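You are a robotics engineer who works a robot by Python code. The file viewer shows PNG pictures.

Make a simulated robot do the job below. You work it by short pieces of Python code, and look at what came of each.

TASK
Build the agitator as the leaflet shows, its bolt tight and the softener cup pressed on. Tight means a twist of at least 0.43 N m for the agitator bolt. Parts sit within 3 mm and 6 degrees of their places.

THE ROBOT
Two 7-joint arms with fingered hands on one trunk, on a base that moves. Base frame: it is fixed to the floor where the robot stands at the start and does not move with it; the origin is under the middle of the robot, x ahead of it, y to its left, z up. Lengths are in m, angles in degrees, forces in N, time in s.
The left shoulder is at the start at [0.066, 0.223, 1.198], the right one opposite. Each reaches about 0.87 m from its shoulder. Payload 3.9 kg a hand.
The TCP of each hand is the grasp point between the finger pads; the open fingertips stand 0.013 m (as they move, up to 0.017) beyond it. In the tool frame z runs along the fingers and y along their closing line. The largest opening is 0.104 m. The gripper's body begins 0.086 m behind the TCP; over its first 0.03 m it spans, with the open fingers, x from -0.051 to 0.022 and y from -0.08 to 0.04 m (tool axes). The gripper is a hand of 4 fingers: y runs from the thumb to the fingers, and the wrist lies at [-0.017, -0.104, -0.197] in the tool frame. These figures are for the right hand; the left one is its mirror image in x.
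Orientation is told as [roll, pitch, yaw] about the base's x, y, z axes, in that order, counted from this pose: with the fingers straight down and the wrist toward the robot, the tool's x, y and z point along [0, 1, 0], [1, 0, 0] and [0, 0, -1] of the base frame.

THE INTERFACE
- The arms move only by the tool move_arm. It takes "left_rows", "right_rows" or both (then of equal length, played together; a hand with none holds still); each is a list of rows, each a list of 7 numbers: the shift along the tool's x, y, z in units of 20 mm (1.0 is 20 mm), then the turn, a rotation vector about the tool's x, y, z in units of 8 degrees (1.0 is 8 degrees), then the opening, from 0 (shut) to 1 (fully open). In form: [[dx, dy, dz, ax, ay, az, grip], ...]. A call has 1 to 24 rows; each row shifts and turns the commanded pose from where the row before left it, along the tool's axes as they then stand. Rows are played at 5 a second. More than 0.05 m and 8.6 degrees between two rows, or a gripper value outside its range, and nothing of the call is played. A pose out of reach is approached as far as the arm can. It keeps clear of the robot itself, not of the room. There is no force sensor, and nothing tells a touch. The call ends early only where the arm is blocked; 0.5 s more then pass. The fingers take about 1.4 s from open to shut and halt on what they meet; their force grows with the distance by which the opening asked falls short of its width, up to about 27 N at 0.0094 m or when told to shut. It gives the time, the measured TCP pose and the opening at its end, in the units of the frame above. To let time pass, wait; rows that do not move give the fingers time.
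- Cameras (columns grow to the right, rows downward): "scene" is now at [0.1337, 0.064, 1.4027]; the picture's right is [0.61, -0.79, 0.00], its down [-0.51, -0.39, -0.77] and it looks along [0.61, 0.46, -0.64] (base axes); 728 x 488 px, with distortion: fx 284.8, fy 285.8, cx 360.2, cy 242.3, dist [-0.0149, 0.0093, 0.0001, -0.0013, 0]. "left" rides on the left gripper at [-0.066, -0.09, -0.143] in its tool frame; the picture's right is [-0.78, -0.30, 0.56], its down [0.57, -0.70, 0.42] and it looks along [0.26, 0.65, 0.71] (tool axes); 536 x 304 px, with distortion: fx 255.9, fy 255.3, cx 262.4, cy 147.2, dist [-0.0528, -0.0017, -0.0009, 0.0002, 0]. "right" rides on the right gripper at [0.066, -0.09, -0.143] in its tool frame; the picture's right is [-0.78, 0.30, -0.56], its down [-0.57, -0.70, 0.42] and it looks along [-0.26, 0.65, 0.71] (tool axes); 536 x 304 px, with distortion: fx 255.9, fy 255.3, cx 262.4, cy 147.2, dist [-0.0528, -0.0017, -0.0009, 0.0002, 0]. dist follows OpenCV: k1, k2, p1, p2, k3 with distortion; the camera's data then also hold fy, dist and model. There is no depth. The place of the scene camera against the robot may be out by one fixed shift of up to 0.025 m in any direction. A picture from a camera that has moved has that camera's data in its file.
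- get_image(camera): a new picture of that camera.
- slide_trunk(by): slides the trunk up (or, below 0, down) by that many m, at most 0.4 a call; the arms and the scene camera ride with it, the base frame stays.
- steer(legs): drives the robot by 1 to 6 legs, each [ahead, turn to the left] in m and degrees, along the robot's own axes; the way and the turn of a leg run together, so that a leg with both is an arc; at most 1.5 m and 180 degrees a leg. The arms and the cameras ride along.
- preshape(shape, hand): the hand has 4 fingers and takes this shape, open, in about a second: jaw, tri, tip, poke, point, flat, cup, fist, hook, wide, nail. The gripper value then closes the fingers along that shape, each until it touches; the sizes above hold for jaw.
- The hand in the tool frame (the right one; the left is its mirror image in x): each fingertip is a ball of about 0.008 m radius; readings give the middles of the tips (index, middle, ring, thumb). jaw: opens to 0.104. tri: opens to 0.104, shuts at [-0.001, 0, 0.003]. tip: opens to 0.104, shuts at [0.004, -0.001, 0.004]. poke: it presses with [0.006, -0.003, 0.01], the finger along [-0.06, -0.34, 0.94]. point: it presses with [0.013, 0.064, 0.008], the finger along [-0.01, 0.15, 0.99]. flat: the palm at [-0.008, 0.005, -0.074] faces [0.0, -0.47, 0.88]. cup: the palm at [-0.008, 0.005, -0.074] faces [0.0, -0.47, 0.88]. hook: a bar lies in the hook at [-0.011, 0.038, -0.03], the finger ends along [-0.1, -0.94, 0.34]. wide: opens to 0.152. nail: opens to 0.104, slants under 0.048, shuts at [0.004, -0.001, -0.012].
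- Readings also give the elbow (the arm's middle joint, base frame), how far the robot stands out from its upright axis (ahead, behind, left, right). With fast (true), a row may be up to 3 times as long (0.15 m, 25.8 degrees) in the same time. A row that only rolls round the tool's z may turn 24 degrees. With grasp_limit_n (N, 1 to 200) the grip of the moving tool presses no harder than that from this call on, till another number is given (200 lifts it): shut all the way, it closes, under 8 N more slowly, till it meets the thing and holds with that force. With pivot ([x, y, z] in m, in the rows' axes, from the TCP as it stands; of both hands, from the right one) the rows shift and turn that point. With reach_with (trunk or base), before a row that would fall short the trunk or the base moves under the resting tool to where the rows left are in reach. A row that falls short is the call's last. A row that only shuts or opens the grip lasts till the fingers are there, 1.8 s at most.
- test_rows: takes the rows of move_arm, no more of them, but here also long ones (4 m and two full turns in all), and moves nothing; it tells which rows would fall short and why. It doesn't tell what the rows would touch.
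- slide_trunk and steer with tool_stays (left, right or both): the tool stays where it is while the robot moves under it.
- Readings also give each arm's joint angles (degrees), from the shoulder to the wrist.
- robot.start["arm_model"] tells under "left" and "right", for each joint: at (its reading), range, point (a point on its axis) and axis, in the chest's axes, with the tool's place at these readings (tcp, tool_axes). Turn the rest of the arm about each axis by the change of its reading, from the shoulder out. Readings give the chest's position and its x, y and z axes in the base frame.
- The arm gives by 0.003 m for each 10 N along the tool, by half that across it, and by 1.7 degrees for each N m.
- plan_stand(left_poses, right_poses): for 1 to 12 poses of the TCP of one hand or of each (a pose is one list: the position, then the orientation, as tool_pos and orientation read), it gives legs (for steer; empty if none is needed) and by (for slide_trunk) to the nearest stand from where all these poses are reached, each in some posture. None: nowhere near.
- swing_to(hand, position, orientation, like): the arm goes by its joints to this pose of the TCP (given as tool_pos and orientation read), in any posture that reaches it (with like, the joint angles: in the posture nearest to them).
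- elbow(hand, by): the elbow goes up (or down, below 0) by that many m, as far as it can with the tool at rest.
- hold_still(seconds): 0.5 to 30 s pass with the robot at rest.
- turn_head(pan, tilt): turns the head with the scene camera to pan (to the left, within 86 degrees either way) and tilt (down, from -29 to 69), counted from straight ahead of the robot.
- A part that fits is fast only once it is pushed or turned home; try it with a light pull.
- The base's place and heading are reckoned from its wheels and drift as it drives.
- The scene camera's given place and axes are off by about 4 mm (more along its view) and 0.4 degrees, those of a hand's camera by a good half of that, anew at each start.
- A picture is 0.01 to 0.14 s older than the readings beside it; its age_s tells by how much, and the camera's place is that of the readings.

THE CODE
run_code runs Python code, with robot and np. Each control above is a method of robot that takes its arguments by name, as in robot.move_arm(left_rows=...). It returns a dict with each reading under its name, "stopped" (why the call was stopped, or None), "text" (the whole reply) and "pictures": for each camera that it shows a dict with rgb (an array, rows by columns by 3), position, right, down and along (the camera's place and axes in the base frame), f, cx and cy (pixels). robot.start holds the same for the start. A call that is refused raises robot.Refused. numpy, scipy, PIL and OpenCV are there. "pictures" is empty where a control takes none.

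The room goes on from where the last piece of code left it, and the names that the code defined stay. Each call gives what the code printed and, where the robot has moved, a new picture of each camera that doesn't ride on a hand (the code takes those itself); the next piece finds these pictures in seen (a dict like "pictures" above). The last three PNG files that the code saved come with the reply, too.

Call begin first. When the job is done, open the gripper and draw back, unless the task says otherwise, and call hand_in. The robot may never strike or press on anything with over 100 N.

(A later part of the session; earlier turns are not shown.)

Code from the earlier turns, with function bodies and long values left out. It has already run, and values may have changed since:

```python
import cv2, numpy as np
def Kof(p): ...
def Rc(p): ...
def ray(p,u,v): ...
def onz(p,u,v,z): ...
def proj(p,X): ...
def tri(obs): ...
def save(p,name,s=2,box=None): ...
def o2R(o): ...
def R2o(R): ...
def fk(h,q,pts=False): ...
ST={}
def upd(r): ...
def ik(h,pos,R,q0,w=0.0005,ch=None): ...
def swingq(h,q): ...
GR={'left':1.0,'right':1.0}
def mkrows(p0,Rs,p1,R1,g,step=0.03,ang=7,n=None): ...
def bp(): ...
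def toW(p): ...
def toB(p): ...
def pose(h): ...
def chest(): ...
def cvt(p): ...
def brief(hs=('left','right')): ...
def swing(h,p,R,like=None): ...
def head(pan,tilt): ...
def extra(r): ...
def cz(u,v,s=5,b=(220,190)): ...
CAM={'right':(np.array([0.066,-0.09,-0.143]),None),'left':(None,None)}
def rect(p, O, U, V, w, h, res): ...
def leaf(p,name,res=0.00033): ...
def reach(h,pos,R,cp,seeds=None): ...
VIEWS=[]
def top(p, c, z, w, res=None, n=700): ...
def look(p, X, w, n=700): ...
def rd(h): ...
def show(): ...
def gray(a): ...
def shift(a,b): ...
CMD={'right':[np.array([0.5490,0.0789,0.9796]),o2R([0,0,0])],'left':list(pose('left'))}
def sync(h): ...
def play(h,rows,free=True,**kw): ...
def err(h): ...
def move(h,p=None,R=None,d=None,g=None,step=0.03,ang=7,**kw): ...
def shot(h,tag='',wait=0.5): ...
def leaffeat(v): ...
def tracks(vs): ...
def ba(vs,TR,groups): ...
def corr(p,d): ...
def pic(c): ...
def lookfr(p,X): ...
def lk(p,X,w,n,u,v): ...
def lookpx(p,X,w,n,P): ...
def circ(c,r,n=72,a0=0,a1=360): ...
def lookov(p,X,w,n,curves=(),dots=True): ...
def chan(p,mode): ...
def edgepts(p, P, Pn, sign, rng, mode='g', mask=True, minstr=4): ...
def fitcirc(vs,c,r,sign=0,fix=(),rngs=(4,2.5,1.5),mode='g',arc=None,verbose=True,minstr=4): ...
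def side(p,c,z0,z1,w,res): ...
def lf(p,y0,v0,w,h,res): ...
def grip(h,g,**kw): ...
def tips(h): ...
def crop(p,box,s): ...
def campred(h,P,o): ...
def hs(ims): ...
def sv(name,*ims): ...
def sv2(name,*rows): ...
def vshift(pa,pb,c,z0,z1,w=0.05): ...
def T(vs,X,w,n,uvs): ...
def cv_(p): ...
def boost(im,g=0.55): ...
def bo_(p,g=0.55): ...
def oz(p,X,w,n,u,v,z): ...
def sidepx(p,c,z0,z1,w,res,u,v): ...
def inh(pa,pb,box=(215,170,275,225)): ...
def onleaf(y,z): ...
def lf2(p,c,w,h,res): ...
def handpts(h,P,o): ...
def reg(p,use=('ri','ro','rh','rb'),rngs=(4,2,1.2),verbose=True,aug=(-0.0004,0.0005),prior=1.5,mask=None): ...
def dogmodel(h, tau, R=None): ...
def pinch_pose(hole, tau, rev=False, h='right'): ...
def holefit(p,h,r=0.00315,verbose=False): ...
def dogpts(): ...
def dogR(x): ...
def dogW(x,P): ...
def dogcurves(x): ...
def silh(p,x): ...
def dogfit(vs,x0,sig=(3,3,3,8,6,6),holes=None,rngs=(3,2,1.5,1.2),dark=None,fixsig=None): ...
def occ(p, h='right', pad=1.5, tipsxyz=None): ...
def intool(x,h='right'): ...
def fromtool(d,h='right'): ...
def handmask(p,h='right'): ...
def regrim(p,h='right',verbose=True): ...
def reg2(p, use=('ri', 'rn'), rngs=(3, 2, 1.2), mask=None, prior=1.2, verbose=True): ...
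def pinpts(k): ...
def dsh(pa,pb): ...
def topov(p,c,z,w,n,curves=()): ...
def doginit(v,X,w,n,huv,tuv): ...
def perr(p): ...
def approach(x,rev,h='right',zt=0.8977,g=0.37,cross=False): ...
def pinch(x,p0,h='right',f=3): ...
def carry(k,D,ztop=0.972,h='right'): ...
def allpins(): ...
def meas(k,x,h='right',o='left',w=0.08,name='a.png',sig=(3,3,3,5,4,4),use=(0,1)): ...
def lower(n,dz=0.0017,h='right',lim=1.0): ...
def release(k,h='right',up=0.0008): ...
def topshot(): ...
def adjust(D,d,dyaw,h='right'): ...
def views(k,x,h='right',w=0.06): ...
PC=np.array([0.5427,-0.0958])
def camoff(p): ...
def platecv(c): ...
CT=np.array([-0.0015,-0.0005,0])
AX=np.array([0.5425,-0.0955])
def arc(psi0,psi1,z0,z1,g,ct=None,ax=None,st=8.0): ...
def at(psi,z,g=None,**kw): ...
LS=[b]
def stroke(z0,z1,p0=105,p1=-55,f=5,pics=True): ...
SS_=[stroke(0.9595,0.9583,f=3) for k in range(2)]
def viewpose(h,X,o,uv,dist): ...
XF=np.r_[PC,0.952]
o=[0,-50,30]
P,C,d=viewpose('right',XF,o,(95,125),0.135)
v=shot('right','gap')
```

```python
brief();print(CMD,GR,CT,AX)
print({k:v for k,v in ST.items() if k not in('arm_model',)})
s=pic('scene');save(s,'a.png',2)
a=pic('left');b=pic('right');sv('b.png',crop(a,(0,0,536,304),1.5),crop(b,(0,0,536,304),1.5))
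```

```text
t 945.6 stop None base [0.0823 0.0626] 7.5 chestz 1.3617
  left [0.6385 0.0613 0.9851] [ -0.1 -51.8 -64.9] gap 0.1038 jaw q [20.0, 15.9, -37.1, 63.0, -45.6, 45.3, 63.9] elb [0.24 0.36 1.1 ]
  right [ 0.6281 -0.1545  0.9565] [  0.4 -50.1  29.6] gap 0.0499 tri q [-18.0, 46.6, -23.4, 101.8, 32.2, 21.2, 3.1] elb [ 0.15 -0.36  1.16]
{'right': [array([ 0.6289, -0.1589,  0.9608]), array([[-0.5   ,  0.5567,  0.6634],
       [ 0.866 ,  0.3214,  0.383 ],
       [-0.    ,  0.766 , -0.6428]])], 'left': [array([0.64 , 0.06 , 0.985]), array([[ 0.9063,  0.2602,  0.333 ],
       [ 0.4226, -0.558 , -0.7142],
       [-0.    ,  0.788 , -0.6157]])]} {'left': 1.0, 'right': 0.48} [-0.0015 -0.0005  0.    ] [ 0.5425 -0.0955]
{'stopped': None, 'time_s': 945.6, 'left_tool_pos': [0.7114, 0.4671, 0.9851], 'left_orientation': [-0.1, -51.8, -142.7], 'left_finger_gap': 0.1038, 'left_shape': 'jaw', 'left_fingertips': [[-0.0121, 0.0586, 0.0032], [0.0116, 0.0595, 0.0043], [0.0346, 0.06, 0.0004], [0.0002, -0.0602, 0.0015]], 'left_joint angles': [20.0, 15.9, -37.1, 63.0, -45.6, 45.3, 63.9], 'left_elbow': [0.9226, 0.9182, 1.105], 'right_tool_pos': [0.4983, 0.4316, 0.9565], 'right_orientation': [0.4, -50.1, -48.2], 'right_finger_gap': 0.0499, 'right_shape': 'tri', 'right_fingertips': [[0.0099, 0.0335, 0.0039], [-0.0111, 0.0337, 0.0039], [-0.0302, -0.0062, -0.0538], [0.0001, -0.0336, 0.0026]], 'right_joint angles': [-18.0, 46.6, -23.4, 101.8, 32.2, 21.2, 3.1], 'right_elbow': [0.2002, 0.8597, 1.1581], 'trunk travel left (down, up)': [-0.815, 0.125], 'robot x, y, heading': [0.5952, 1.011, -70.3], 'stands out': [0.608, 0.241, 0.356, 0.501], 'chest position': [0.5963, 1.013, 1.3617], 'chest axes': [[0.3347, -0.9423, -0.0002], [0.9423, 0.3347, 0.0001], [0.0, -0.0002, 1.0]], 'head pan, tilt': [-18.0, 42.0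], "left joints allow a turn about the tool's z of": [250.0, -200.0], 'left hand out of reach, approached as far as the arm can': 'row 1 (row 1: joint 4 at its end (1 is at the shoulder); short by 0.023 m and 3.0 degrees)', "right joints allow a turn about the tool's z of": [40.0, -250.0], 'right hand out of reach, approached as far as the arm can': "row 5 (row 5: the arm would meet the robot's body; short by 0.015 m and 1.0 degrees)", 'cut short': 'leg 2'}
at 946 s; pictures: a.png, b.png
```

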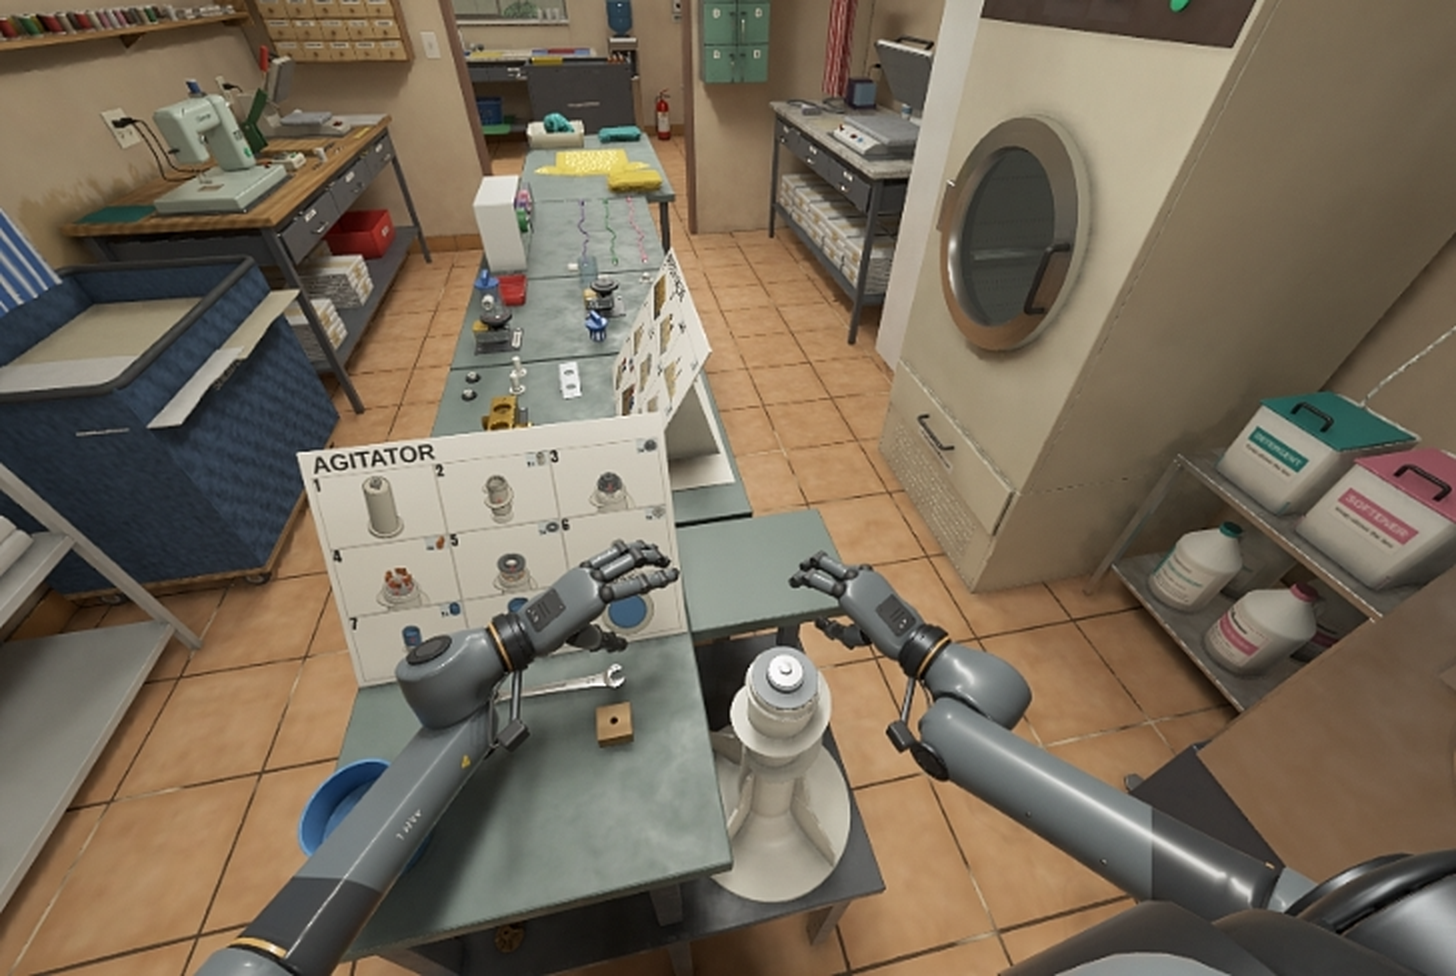

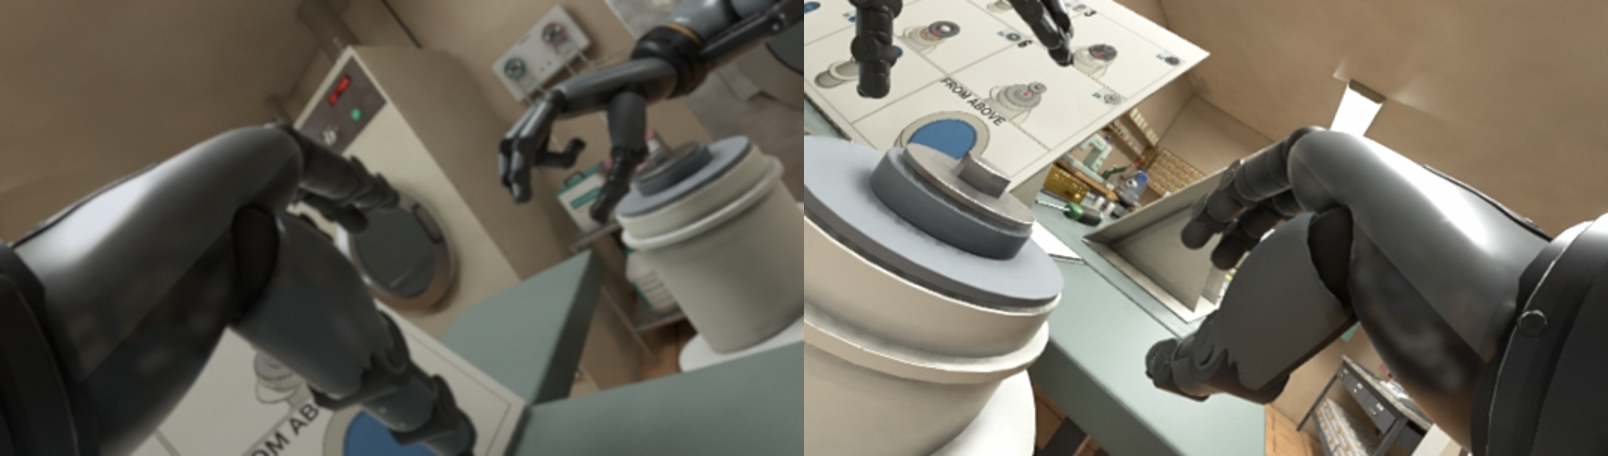

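```python
print(err('right'))
move('right',[0.64,-0.18,1.04],[0,-35,30]);print(err('right'))
move('left',[0.58,0.25,1.08],[0,-30,-70]);move('left',[0.56,0.52,1.10],[0,-15,0])
move('right',[0.58,-0.12,1.08],[0,-10,20]);print(err('right'))
brief()
s=head(5,48);save(s,'a.png',2)
for P,o in [([0.617,0.185,0.895],[0,0,0]),([0.617,0.16,0.895],[0,0,0]),([0.617,0.185,0.895],[0,0,10])]:
    print(P,o,reach('right',P,o2R(o),chest()[0],seeds=[ST['right_joint angles']]))
```

```text
(array([-0.8,  4.4, -4.3]), array([ 0.27,  0.04, -0.09]))
(array([ 1. ,  4. , -4.3]), array([-0.1 ,  0.17,  0.  ]))
(array([ 2.3,  5.2, -4.6]), array([ 0.22, -0.03, -0.17]))
t 953.8 stop None base [0.0823 0.0626] 7.5 chestz 1.365
  left [0.5614 0.5214 1.1008] [ -0.1 -15.1  -0.3] gap 0.1038 jaw q [-18.1, 102.1, -15.1, 117.9, 14.8, -13.5, 80.7] elb [0.1  0.58 1.41]
  right [ 0.5823 -0.1148  1.0754] [  0.2 -10.1  19.8] gap 0.0499 tri q [-13.2, 51.2, -13.0, 138.7, 22.4, -60.0, 31.7] elb [ 0.17 -0.37  1.18]
[0.617, 0.185, 0.895] [0, 0, 0] [ 26.0021  -6.3166 -54.3275  66.6236 -16.4065 -68.1514  67.2975]
[0.617, 0.16, 0.895] [0, 0, 0] [ 23.2565  -3.0678 -53.0372  71.6453 -16.4426 -68.4119  64.8418]
[0.617, 0.185, 0.895] [0, 0, 10] [ 24.7623  -4.0358 -53.371   70.0191 -12.6764 -63.3296  56.202 ]
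at 955 s; pictures: scene, a.png
```

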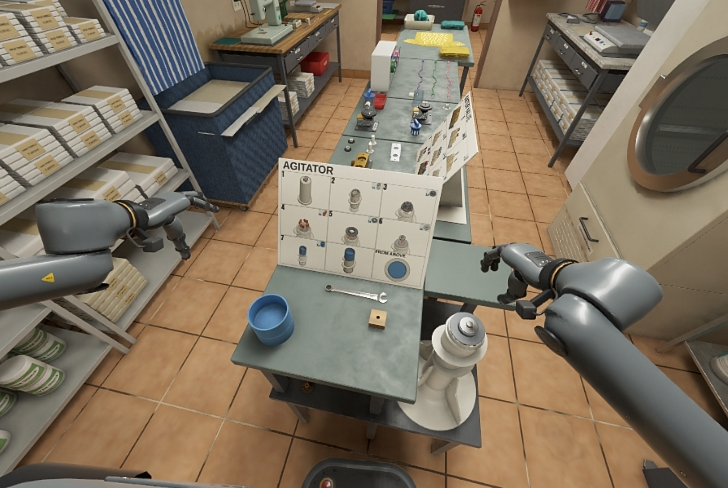

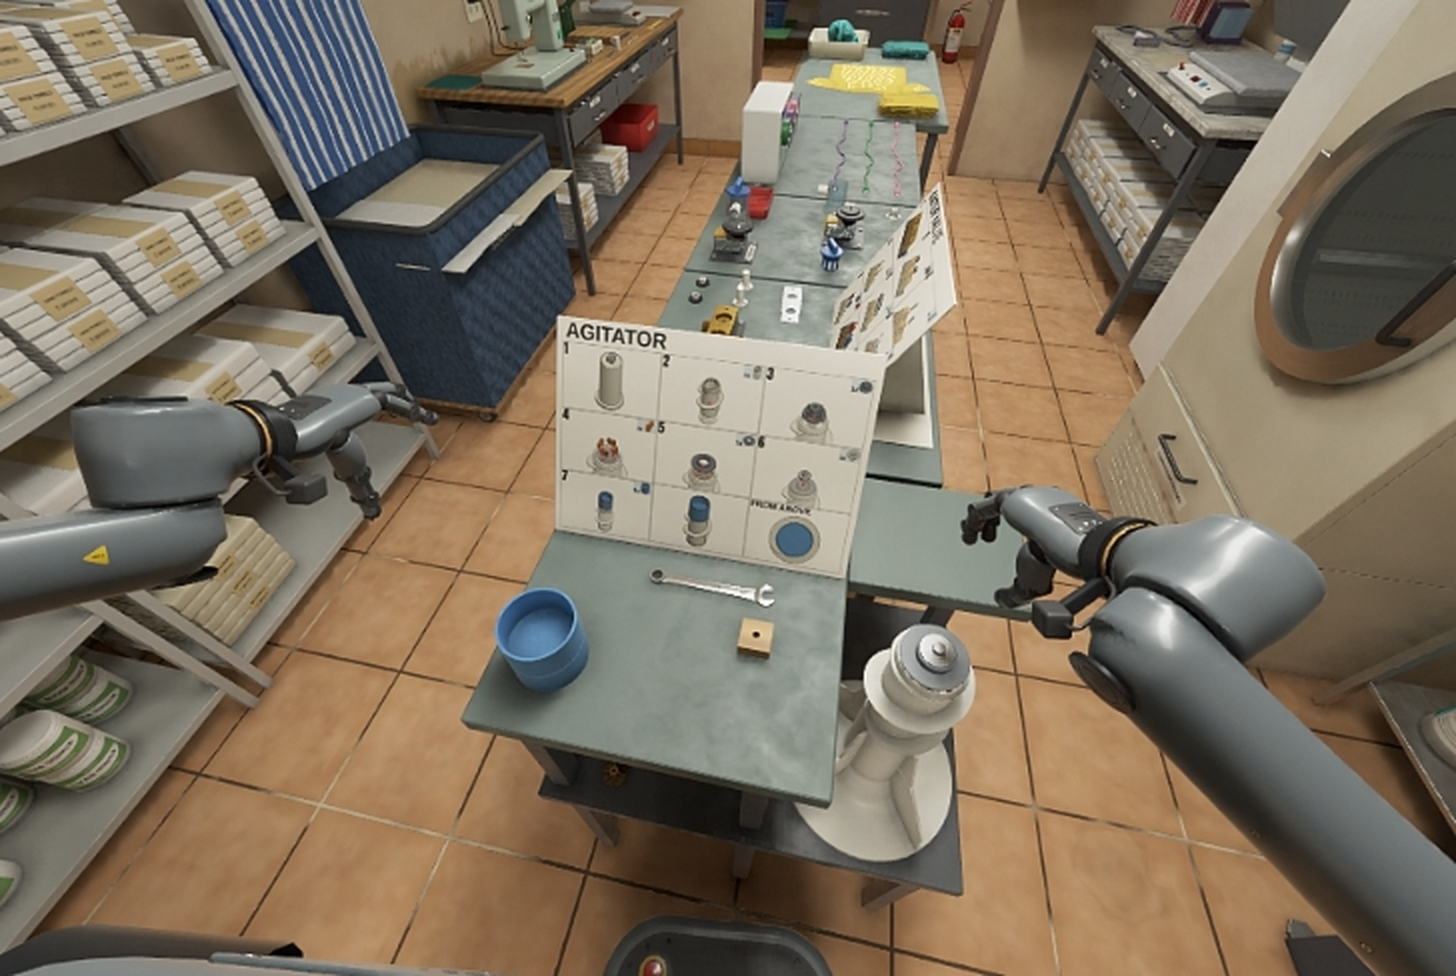

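```python
for i,v in list(enumerate(VIEWS))[-60:]:
    if v['hand']=='right': print(i,v['tag'],v['cmd'][0].round(4),R2o(v['cmd'][1]).round(0),((v['tool'][0]-v['cmd'][0])*1e3).round(1))
```

```text
300 bolt [ 0.5423 -0.0937  0.987 ] [-0. -0. 25.] [-1.5 -0.4 -1.3]
301 bolt [ 0.5423 -0.0937  0.984 ] [-0. -0. 25.] [ 0.2  0.9 -2. ]
303 bolt [ 0.5423 -0.0937  0.981 ] [-0. -0. 25.] [ 0.1  1.1 -0.7]
305 bolt [ 0.5423 -0.0937  0.978 ] [-0. -0. 25.] [ 1.  -0.4 -0. ]
307 bolt [ 0.5423 -0.0937  0.975 ] [-0. -0. 25.] [-0.8  0.7 -0.2]
309 bolt [ 0.5423 -0.0937  0.972 ] [-0. -0. 25.] [0.4 0.2 0.2]
311 bolt [ 0.5423 -0.0937  0.969 ] [-0. -0. 25.] [-0.4  0.9 -1. ]
313 bolt [ 0.5423 -0.0937  0.966 ] [-0. -0. 25.] [ 1.  -0.2 -0.5]
315 bolt [ 0.5423 -0.0937  0.963 ] [-0. -0. 25.] [ 1.4  0.9 -0.3]
317 bolt [ 0.5423 -0.0937  0.96  ] [-0. -0. 25.] [-1.1 -0.1 -1.1]
319 bolt [ 0.5423 -0.0937  0.957 ] [-0. -0. 25.] [-0.6  0.4  2. ]
323 st [ 0.5409 -0.0954  0.962 ] [  0.   0. 105.] [ 0.1  0.7 -1.8]
324 st [ 0.544  -0.095   0.9597] [  0.   0. -55.] [-0.1  0.4  0.5]
325 st [ 0.544 -0.095  0.975] [  0.   0. -55.] [-0.  -0.9  0.2]
327 st [ 0.5409 -0.0954  0.9615] [  0.   0. 105.] [-0.1  0.5 -0.2]
328 st [ 0.544  -0.095   0.9595] [  0.   0. -55.] [-0.7  0.6 -0.3]
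329 st [ 0.544 -0.095  0.975] [  0.   0. -55.] [0.7 1.  0.4]
331 st [ 0.5409 -0.0954  0.9615] [  0.   0. 105.] [0.5 1.7 0.5]
332 st [ 0.544  -0.095   0.9595] [  0.   0. -55.] [-0.2 -0.5  3.6]
333 st [ 0.544 -0.095  0.975] [  0.   0. -55.] [-0.8  0.3 -0.5]
335 st [ 0.5409 -0.0954  0.9615] [  0.   0. 105.] [-0.   3.1  1.5]
336 st [ 0.544  -0.095   0.9595] [  0.   0. -55.] [ 0.6 -0.9  3.6]
337 st [ 0.544 -0.095  0.975] [  0.   0. -55.] [ 1.   1.5 -0.4]
339 st [ 0.5409 -0.0954  0.9598] [  0.   0. 105.] [0.1 2.4 0.9]
340 st [ 0.544  -0.095   0.9585] [  0.   0. -55.] [-0.8  0.2 -0.1]
341 st [ 0.544 -0.095  0.975] [  0.   0. -55.] [-0.8  1.7 -1.2]
343 st [ 0.5409 -0.0954  0.9598] [  0.   0. 105.] [ 0.3  1.  -0.7]
344 st [ 0.544  -0.095   0.9585] [  0.   0. -55.] [-0.1  2.5 -0.4]
345 st [ 0.544 -0.095  0.975] [  0.   0. -55.] [-0.3  1.9 -1.6]
347 st [ 0.5409 -0.0954  0.9598] [  0.   0. 105.] [-0.   3.4 -1.3]
348 st [ 0.544  -0.095   0.9585] [  0.   0. -55.] [ 2.2  1.4 -1.3]
349 st [ 0.544 -0.095  0.975] [  0.   0. -55.] [-0.6  2.8 -2.1]
351 st [ 0.5409 -0.0954  0.9595] [  0.   0. 105.] [ 1.5  3.8 -1.4]
352 st [ 0.544  -0.095   0.9583] [  0.   0. -55.] [ 2.3  1.1 -0.3]
353 st [ 0.544 -0.095  0.975] [  0.   0. -55.] [-0.6  2.1 -2.2]
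355 st [ 0.5409 -0.0954  0.9595] [  0.   0. 105.] [ 1.2  3.4 -2.6]
356 st [ 0.544  -0.095   0.9583] [  0.   0. -55.] [ 2.   0.8 -1.9]
357 st [ 0.544 -0.095  0.975] [  0.   0. -55.] [ 0.5  3.6 -2.6]
359 gap [ 0.6289 -0.1589  0.9608] [  0. -50.  30.] [-0.8  4.4 -4.3]
at 955 s; pictures: none, as the robot has not moved
```

```python
CMD['right'][0]=CMD['right'][0]+np.array([0.0008,0.0045,-0.0040])
print(err('right'),err('left'))
im=side(b,AX,0.925,0.965,0.08,0.00006)
sv('a.png',im)
sv('b.png',crop(b,(30,80,190,200),8))
```

```text
(array([-0.5, -0.4, -2.1]), array([0.09, 0.03, 0.02])) (array([0.2, 1.6, 1.5]), array([-0. , -0.1, -0.3]))
at 955 s; pictures: a.png, b.png
```

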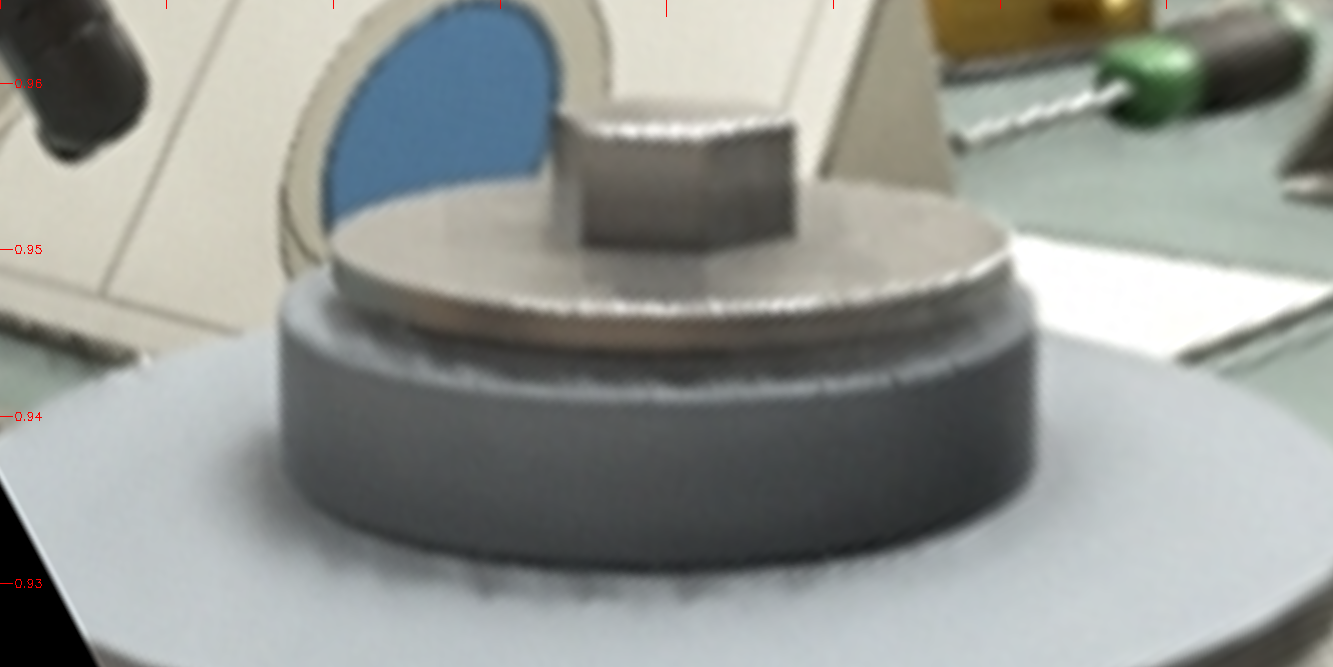

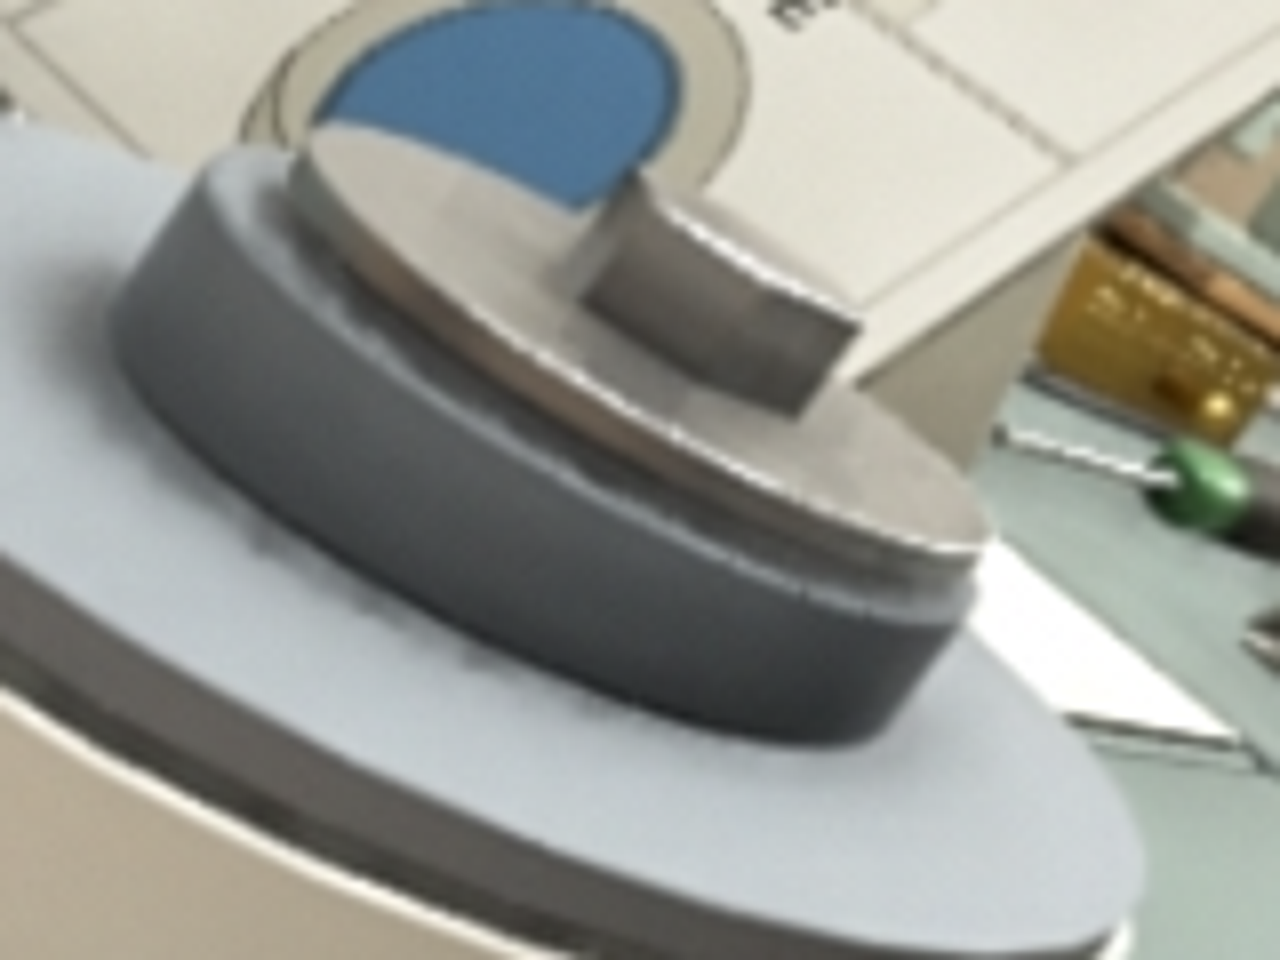

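```python
move('right',[0.55,-0.10,1.03],[0,0,20]);print(err('right'))
upd(robot.preshape(shape='nail',hand='right'));GR['right']=1
for g in [0.4,0.25,0.18,0.125,0.06]:
    grip('right',g,grasp_limit_n=5);upd(robot.hold_still(seconds=0.5));t=tips('right')*1e3
    d=t[0]-t[3];print(g,ST['right_finger_gap'],t.round(1).tolist(),'mid',((t[0]+t[3])/2).round(1),'skew',np.degrees(np.arctan2(d[0],d[1])).round(1),err('right')[0])
grip('right',0.25)
a=shot('right','nail');save(a,'a.png',2)
```

```text
(array([-0.4,  1.1, -1. ]), array([-0.22,  0.03,  0.  ]))
0.4 0.0416 [[10.3, 27.2, -12.0], [-11.3, -3.5, -46.0], [-30.2, -6.2, -53.8], [0.0, -28.9, -13.2]] mid [  5.2  -0.8 -12.6] skew 10.4 [-0.8  0.9 -0.6]
0.25 0.0258 [[8.8, 19.8, -12.3], [-11.3, -3.5, -46.0], [-30.2, -6.2, -53.8], [1.1, -22.4, -13.2]] mid [  5.   -1.3 -12.8] skew 10.3 [-0.8  0.9 -0.6]
0.18 0.0202 [[9.6, 17.2, -12.2], [-11.3, -3.5, -46.0], [-30.2, -6.2, -53.8], [1.2, -18.0, -12.7]] mid [  5.4  -0.4 -12.4] skew 13.4 [-0.8  0.9 -0.6]
0.125 0.0126 [[7.7, 13.3, -11.1], [-11.3, -3.5, -46.0], [-30.2, -6.2, -53.8], [0.6, -14.8, -12.5]] mid [  4.2  -0.8 -11.8] skew 14.2 [-0.8  0.9 -0.6]
0.06 0.0067 [[7.9, 9.7, -11.8], [-10.9, -2.9, -46.2], [-29.8, -7.3, -53.9], [1.2, -12.2, -12.3]] mid [  4.6  -1.2 -12. ] skew 17.0 [-0.8  0.9 -0.6]
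at 967 s; pictures: scene, a.png
```

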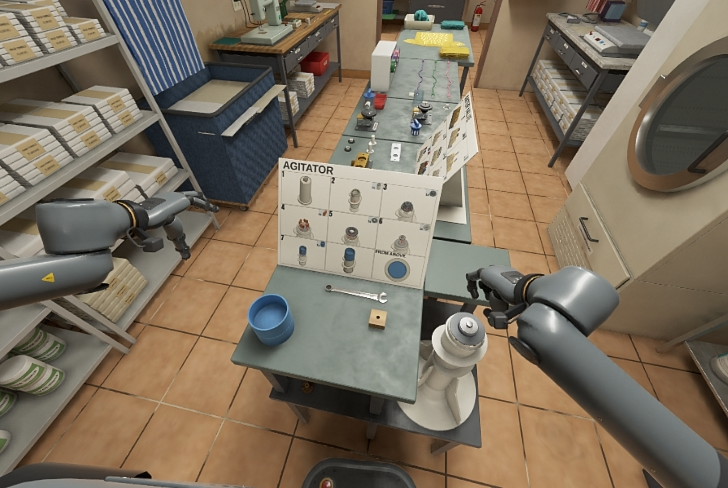

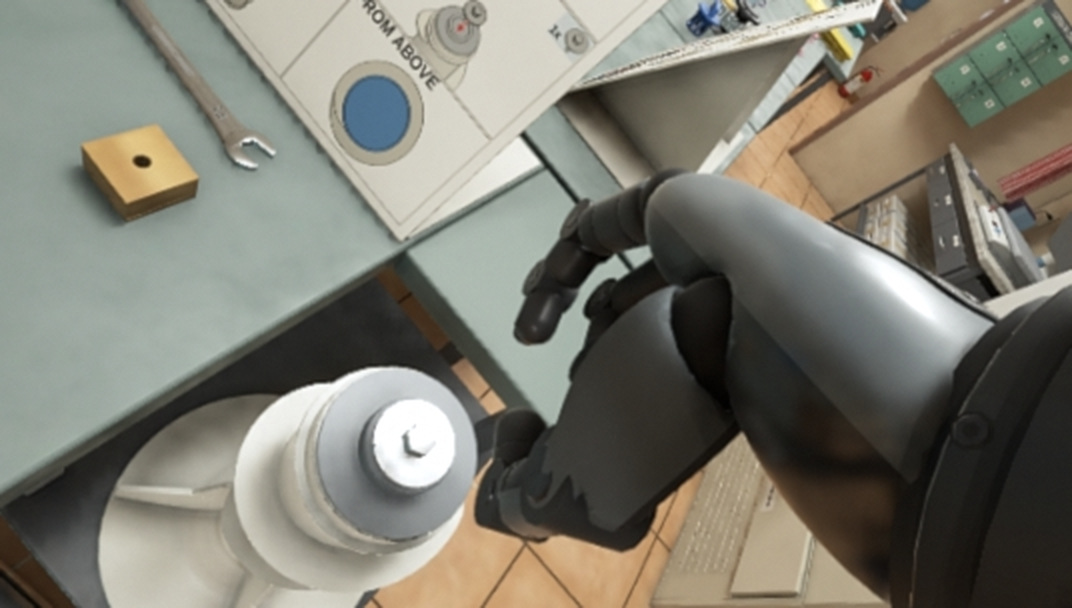

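```python
CTN=np.array([0.0046,-0.0009,0])
def hexpts(c,a,z,af=0.013):
    t=np.radians(a+30+60*np.arange(7));V=np.c_[c[0]+af/np.sqrt(3)*np.cos(t),c[1]+af/np.sqrt(3)*np.sin(t),0*t+z];return V
def hexcurve(c,a,z,n=8):
    V=hexpts(c,a,z);return np.concatenate([V[i]+np.linspace(0,1,n,endpoint=False)[:,None]*(V[i+1]-V[i]) for i in range(6)])
d=b['position'][:2]-AX;az=np.degrees(np.arctan2(d[1],d[0]));hexa=(az+14+30)%60;print('az',az,'flat normal',hexa)
def atn(psi,z,g=None,**kw):
    R1=o2R([0,0,psi]);return move('right',np.r_[AX,z]-R1@CTN,R1,g=g,**kw)
atn(20,0.985);psi=[p for p in hexa-14+60*np.arange(-1,4) if 50<p<=110][0];print(psi)
play('right',arc(20,psi,0.985,0.97,0.25,ct=CTN));a=shot('right','nail');print(err('right'))
x=fitcirc([cv_(a)],[AX[0],AX[1],0.9507],0.0203,fix='zr')
sv('a.png',lookov(cv_(a),[*AX,0.953],0.07,700,[hexcurve(x,hexa,0.9575),circ(x[:3],x[3])]),top(cv_(a),AX,0.9575,0.04))
save(a,'b.png',2)
```

```text
az -137.32214514699268 flat normal 26.677854853007318
72.67785485300732
(array([ 0.8,  0.7, -0. ]), array([-0.03, -0.1 , -0.18]))
circ [ 0.5447 -0.0947  0.9507  0.0203] med res px 0.25 n 57
at 970 s; pictures: scene, a.png, b.png
```

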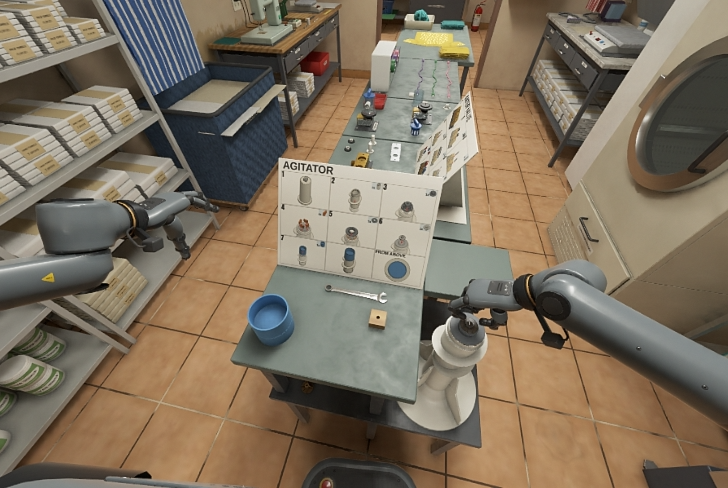

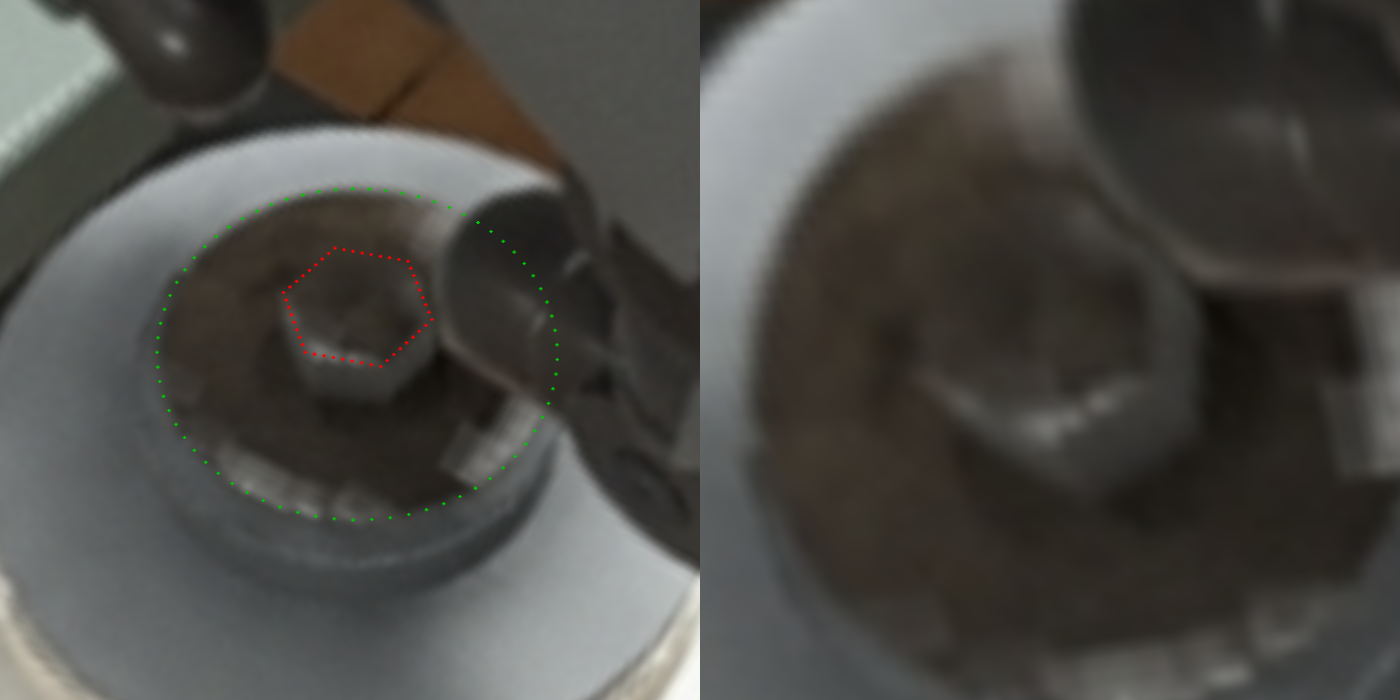

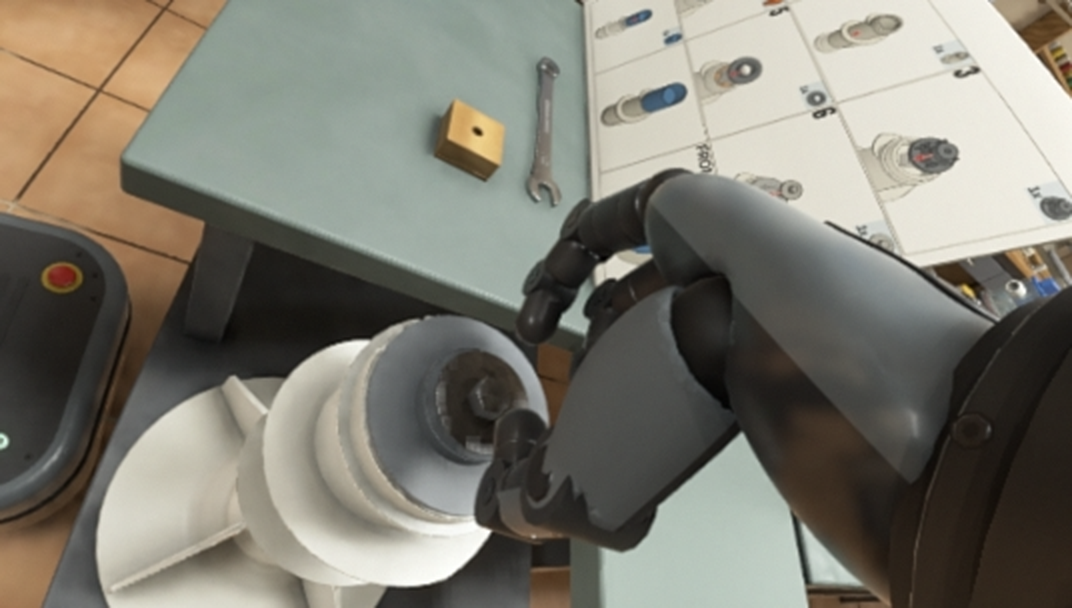

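```python
AX=np.array([0.5428,-0.0955])
atn(psi,0.950,step=0.006);a0=shot('right','nail');print(err('right'))
grip('right',0,grasp_limit_n=5);a1=shot('right','nail');print(ST['right_finger_gap'],(tips('right')[[0,3]]*1e3).round(1),err('right'))
ims=[a0,a1]
for p0,p1 in[(psi,psi-30),(psi-30,psi-65)]:
    play('right',arc(p0,p1,0.950,0.950,0,ct=CTN));a=shot('right','nail');ims.append(a);print(p1,ST['right_finger_gap'],(tips('right')[[0,3]]*1e3).round(1).tolist(),err('right'))
sv2('a.png',[look(cv_(a),[*AX,0.955],0.06,500) for a in ims[:2]],[look(cv_(a),[*AX,0.955],0.06,500) for a in ims[2:]])
```

```text
(array([-0.8, -0.6,  1.1]), array([-0.03, -0.1 , -0.18]))
0.0079 [[  7.8  11.5 -10.7]
 [ -0.7 -13.1 -13. ]] (array([-0.4,  1.1,  2. ]), array([-0.03, -0.1 , -0.18]))
42.67785485300732 0.008 [[7.6, 10.9, -11.2], [-0.8, -14.7, -13.1]] (array([0.5, 0.5, 0.3]), array([0.21, 0.06, 0.02]))
7.677854853007318 0.0081 [[7.6, 10.9, -11.2], [0.2, -13.9, -12.7]] (array([ 1.1, -0.8,  1.1]), array([ 0.14, -0.28,  0.02]))
at 978 s; pictures: scene, a.png
```

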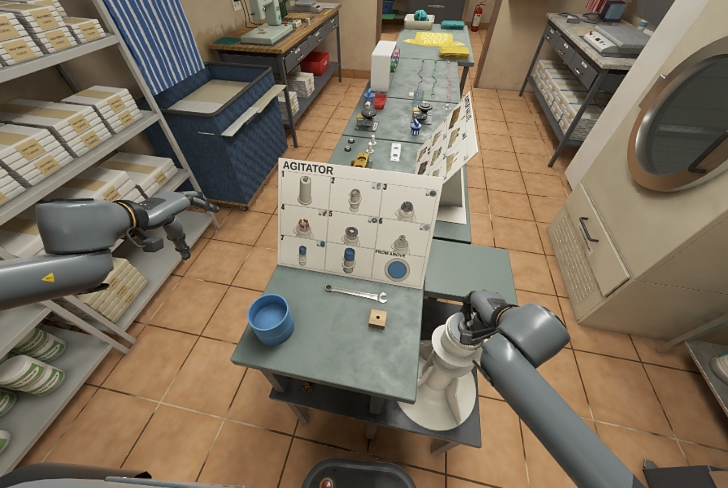

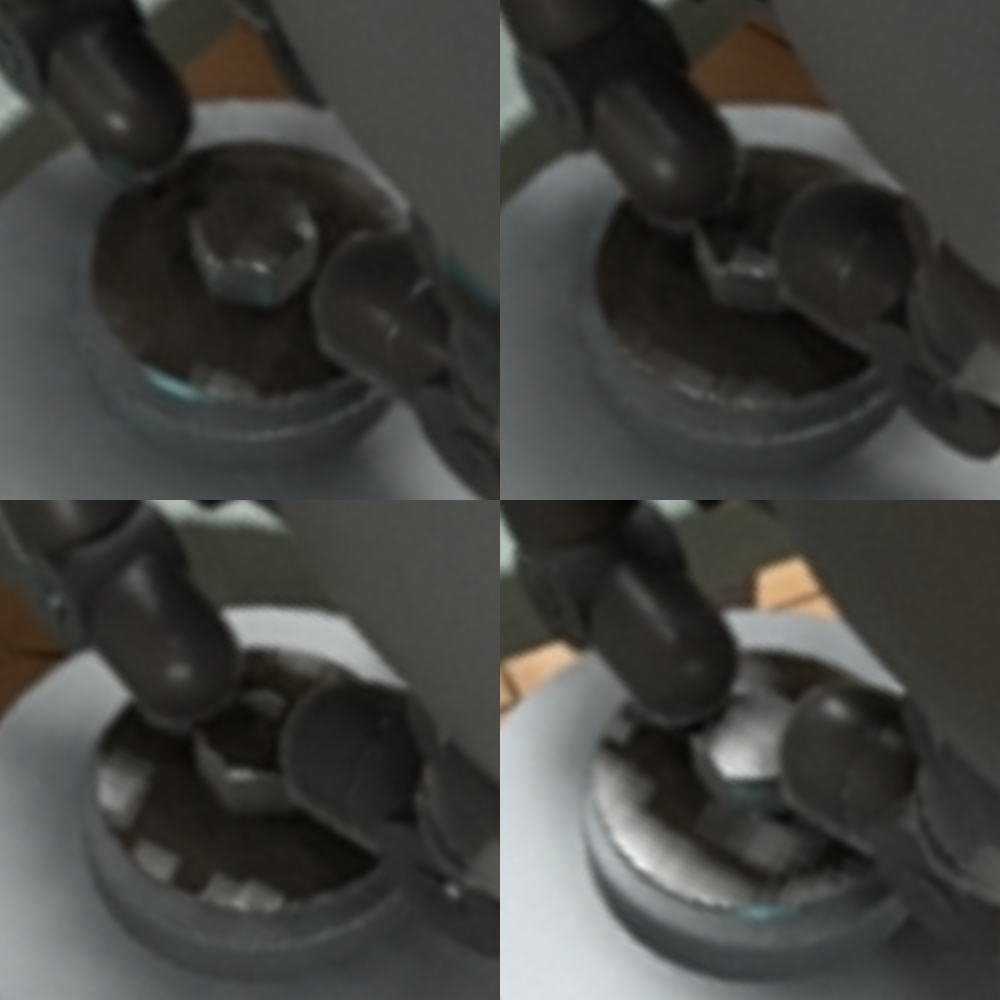

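```python
ims=[]
def seg(p0,p1,z):
    play('right',arc(p0,p1,z,z,0,ct=CTN));a=shot('right','nail');ims.append(a);print(round(p1),ST['right_finger_gap'],(tips('right')[[0,3]]*1e3).round(1).tolist(),err('right'))
seg(psi-65,psi-90,0.950);seg(psi-90,psi-120,0.950)
grip('right',0.25);atn(psi-120,0.965,step=0.008);a=shot('right','nail');ims.append(a);print(err('right'))
play('right',arc(psi-120,psi,0.965,0.965,0.25,ct=CTN));a=shot('right','nail');ims.append(a);print(err('right'))
atn(psi,0.9495,step=0.006);grip('right',0,grasp_limit_n=5)
seg(psi,psi-30,0.9495);seg(psi-30,psi-60,0.9495);seg(psi-60,psi-90,0.9495);seg(psi-90,psi-120,0.9495)
L=[look(cv_(a),[*AX,0.955],0.05,400) for a in ims];sv2('a.png',L[:4],L[4:])
```

```text
-17 0.0083 [[7.6, 10.9, -11.2], [0.2, -13.9, -12.7]] (array([-0.1, -1.5,  1.9]), array([-0.06, -0.19, -0.18]))
-47 0.0083 [[7.6, 10.9, -11.2], [1.4, -14.0, -13.5]] (array([-0.6, -1. ,  0.7]), array([ 0.07, -0.07,  0.12]))
(array([-1.9,  0.6, -0.4]), array([ 0.07, -0.07,  0.12]))
(array([-1.2, -0.1,  0.4]), array([ 0.16, -0.16, -0.08]))
43 0.0087 [[7.5, 10.1, -11.2], [-0.5, -14.2, -13.8]] (array([-0.6, -0.3,  1.5]), array([ 0.14, -0.01, -0.08]))
13 0.0087 [[8.4, 9.6, -11.9], [-0.5, -14.2, -13.8]] (array([-0.9,  1.3,  1. ]), array([ 0.23, -0.56, -0.28]))
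-17 0.009 [[8.4, 9.6, -11.9], [-0.5, -14.2, -13.8]] (array([-0. , -0.1,  1.9]), array([ 0.32, -0.31, -0.28]))
-47 0.0091 [[8.4, 9.6, -11.9], [-0.5, -14.2, -13.8]] (array([ 0.6, -1.2,  1.6]), array([-0.02, -0.57, -0.28]))
at 997 s; pictures: scene, a.png
```

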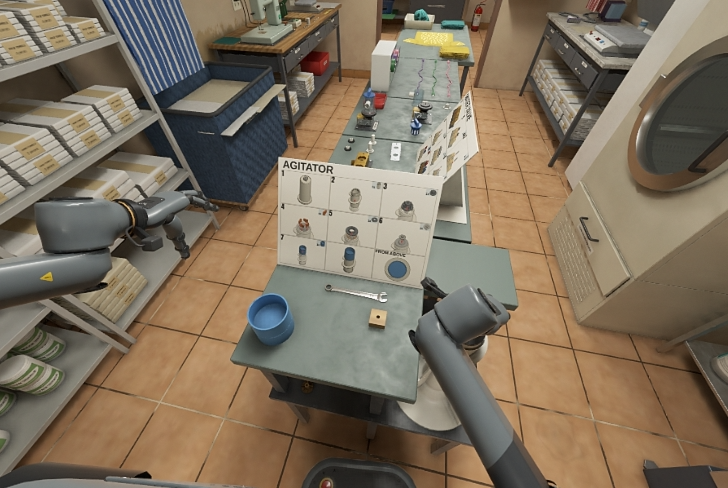

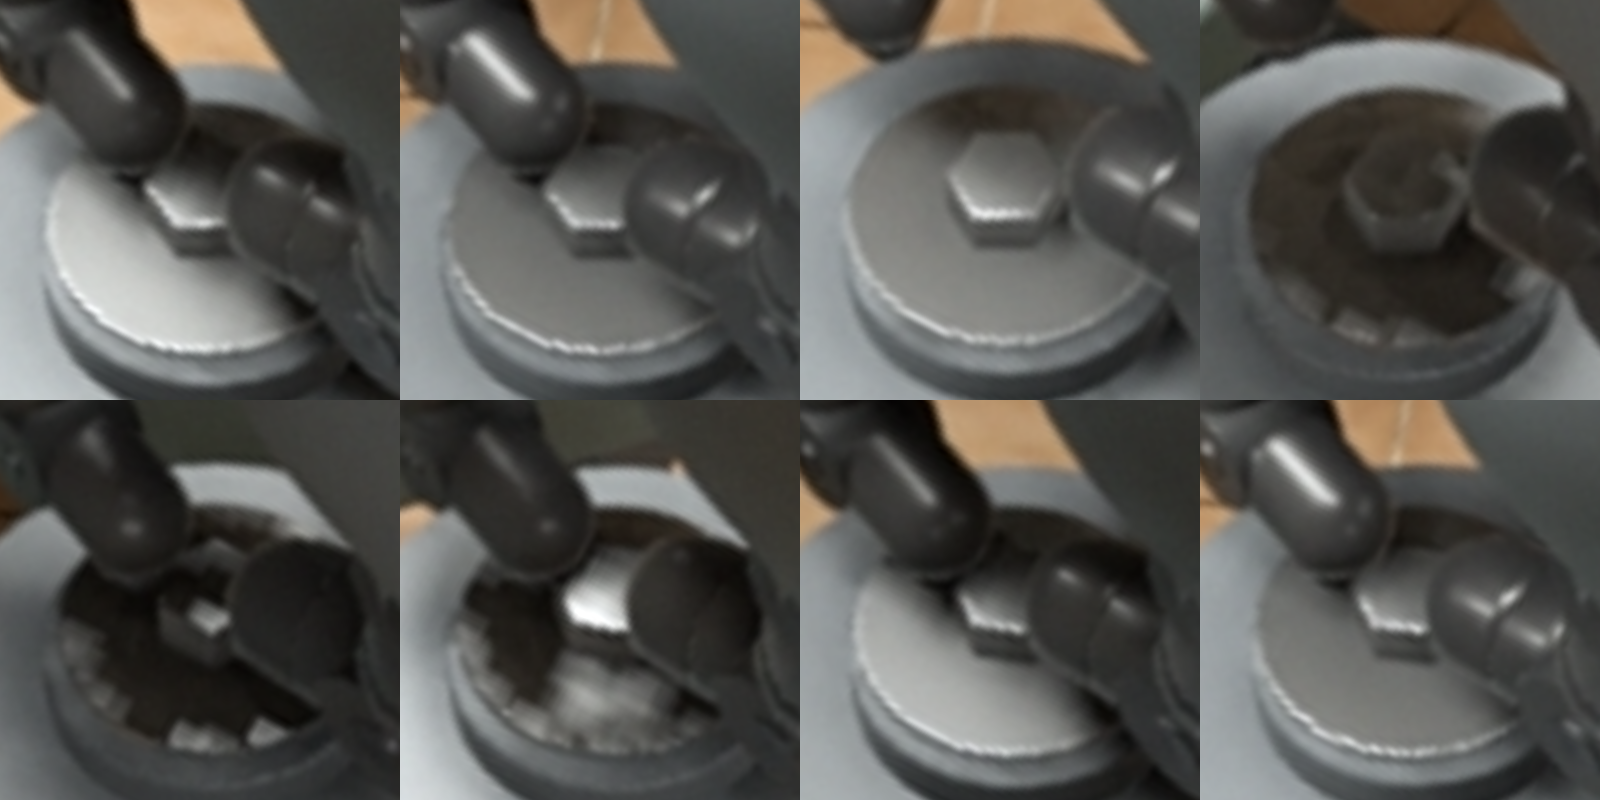

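```python
ims=[]
def nstroke(z,p0):
    grip('right',0.25);P,R=CMD['right'];pc=R2o(R)[2]
    atn(pc,0.965,step=0.008);play('right',arc(pc,p0,0.965,0.965,0.25,ct=CTN));upd(robot.hold_still(seconds=0.5));print('free',err('right'))
    atn(p0,z,step=0.006);grip('right',0,grasp_limit_n=5)
    for k in range(4): seg(p0-30*k,p0-30*k-30,z)
nstroke(0.949,psi);nstroke(0.9487,psi)
L=[look(cv_(a),[*AX,0.955],0.05,400) for a in ims];sv2('a.png',L[:4],L[4:])
```

```text
free (array([-1.4,  0.8, -0.1]), array([ 0.41, -0.02, -0.08]))
43 0.0069 [[8.4, 10.6, -11.0], [0.3, -13.7, -12.7]] (array([-0.8,  1.2,  1.1]), array([ 0.07, -0.07, -0.08]))
13 0.0069 [[8.4, 10.6, -11.0], [0.3, -13.7, -12.7]] (array([-0. ,  1.3,  1.9]), array([ 0.36, -0.23,  0.12]))
-17 0.0081 [[8.4, 10.6, -11.0], [0.2, -14.8, -14.2]] (array([-0.6,  0.3,  0.9]), array([ 0.23, -0.28, -0.28]))
-47 0.0083 [[8.4, 10.6, -11.0], [0.8, -15.0, -12.7]] (array([0.5, 0.8, 1. ]), array([ 0.14, -0.15, -0.18]))
free (array([ 0.1,  2.1, -0.7]), array([ 0.1 , -0.03,  0.02]))
43 0.0086 [[7.1, 8.7, -12.4], [0.8, -14.5, -12.6]] (array([-0.8,  2. ,  2.7]), array([ 0.33, -0.51, -0.18]))
13 0.0092 [[8.4, 9.9, -12.0], [0.4, -15.4, -12.6]] (array([-1.1,  1.6,  3.3]), array([ 0.5 , -0.4 , -0.08]))
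-17 0.0091 [[8.4, 9.9, -12.0], [1.7, -13.7, -13.2]] (array([-0.7,  1.3,  3.1]), array([ 0.13, -0.25, -0.18]))
-47 0.0091 [[8.4, 9.9, -12.0], [-0.3, -14.6, -14.2]] (array([0.7, 0.6, 1.8]), array([ 0.06, -0.36, -0.28]))
at 1028 s; pictures: scene, a.png
```

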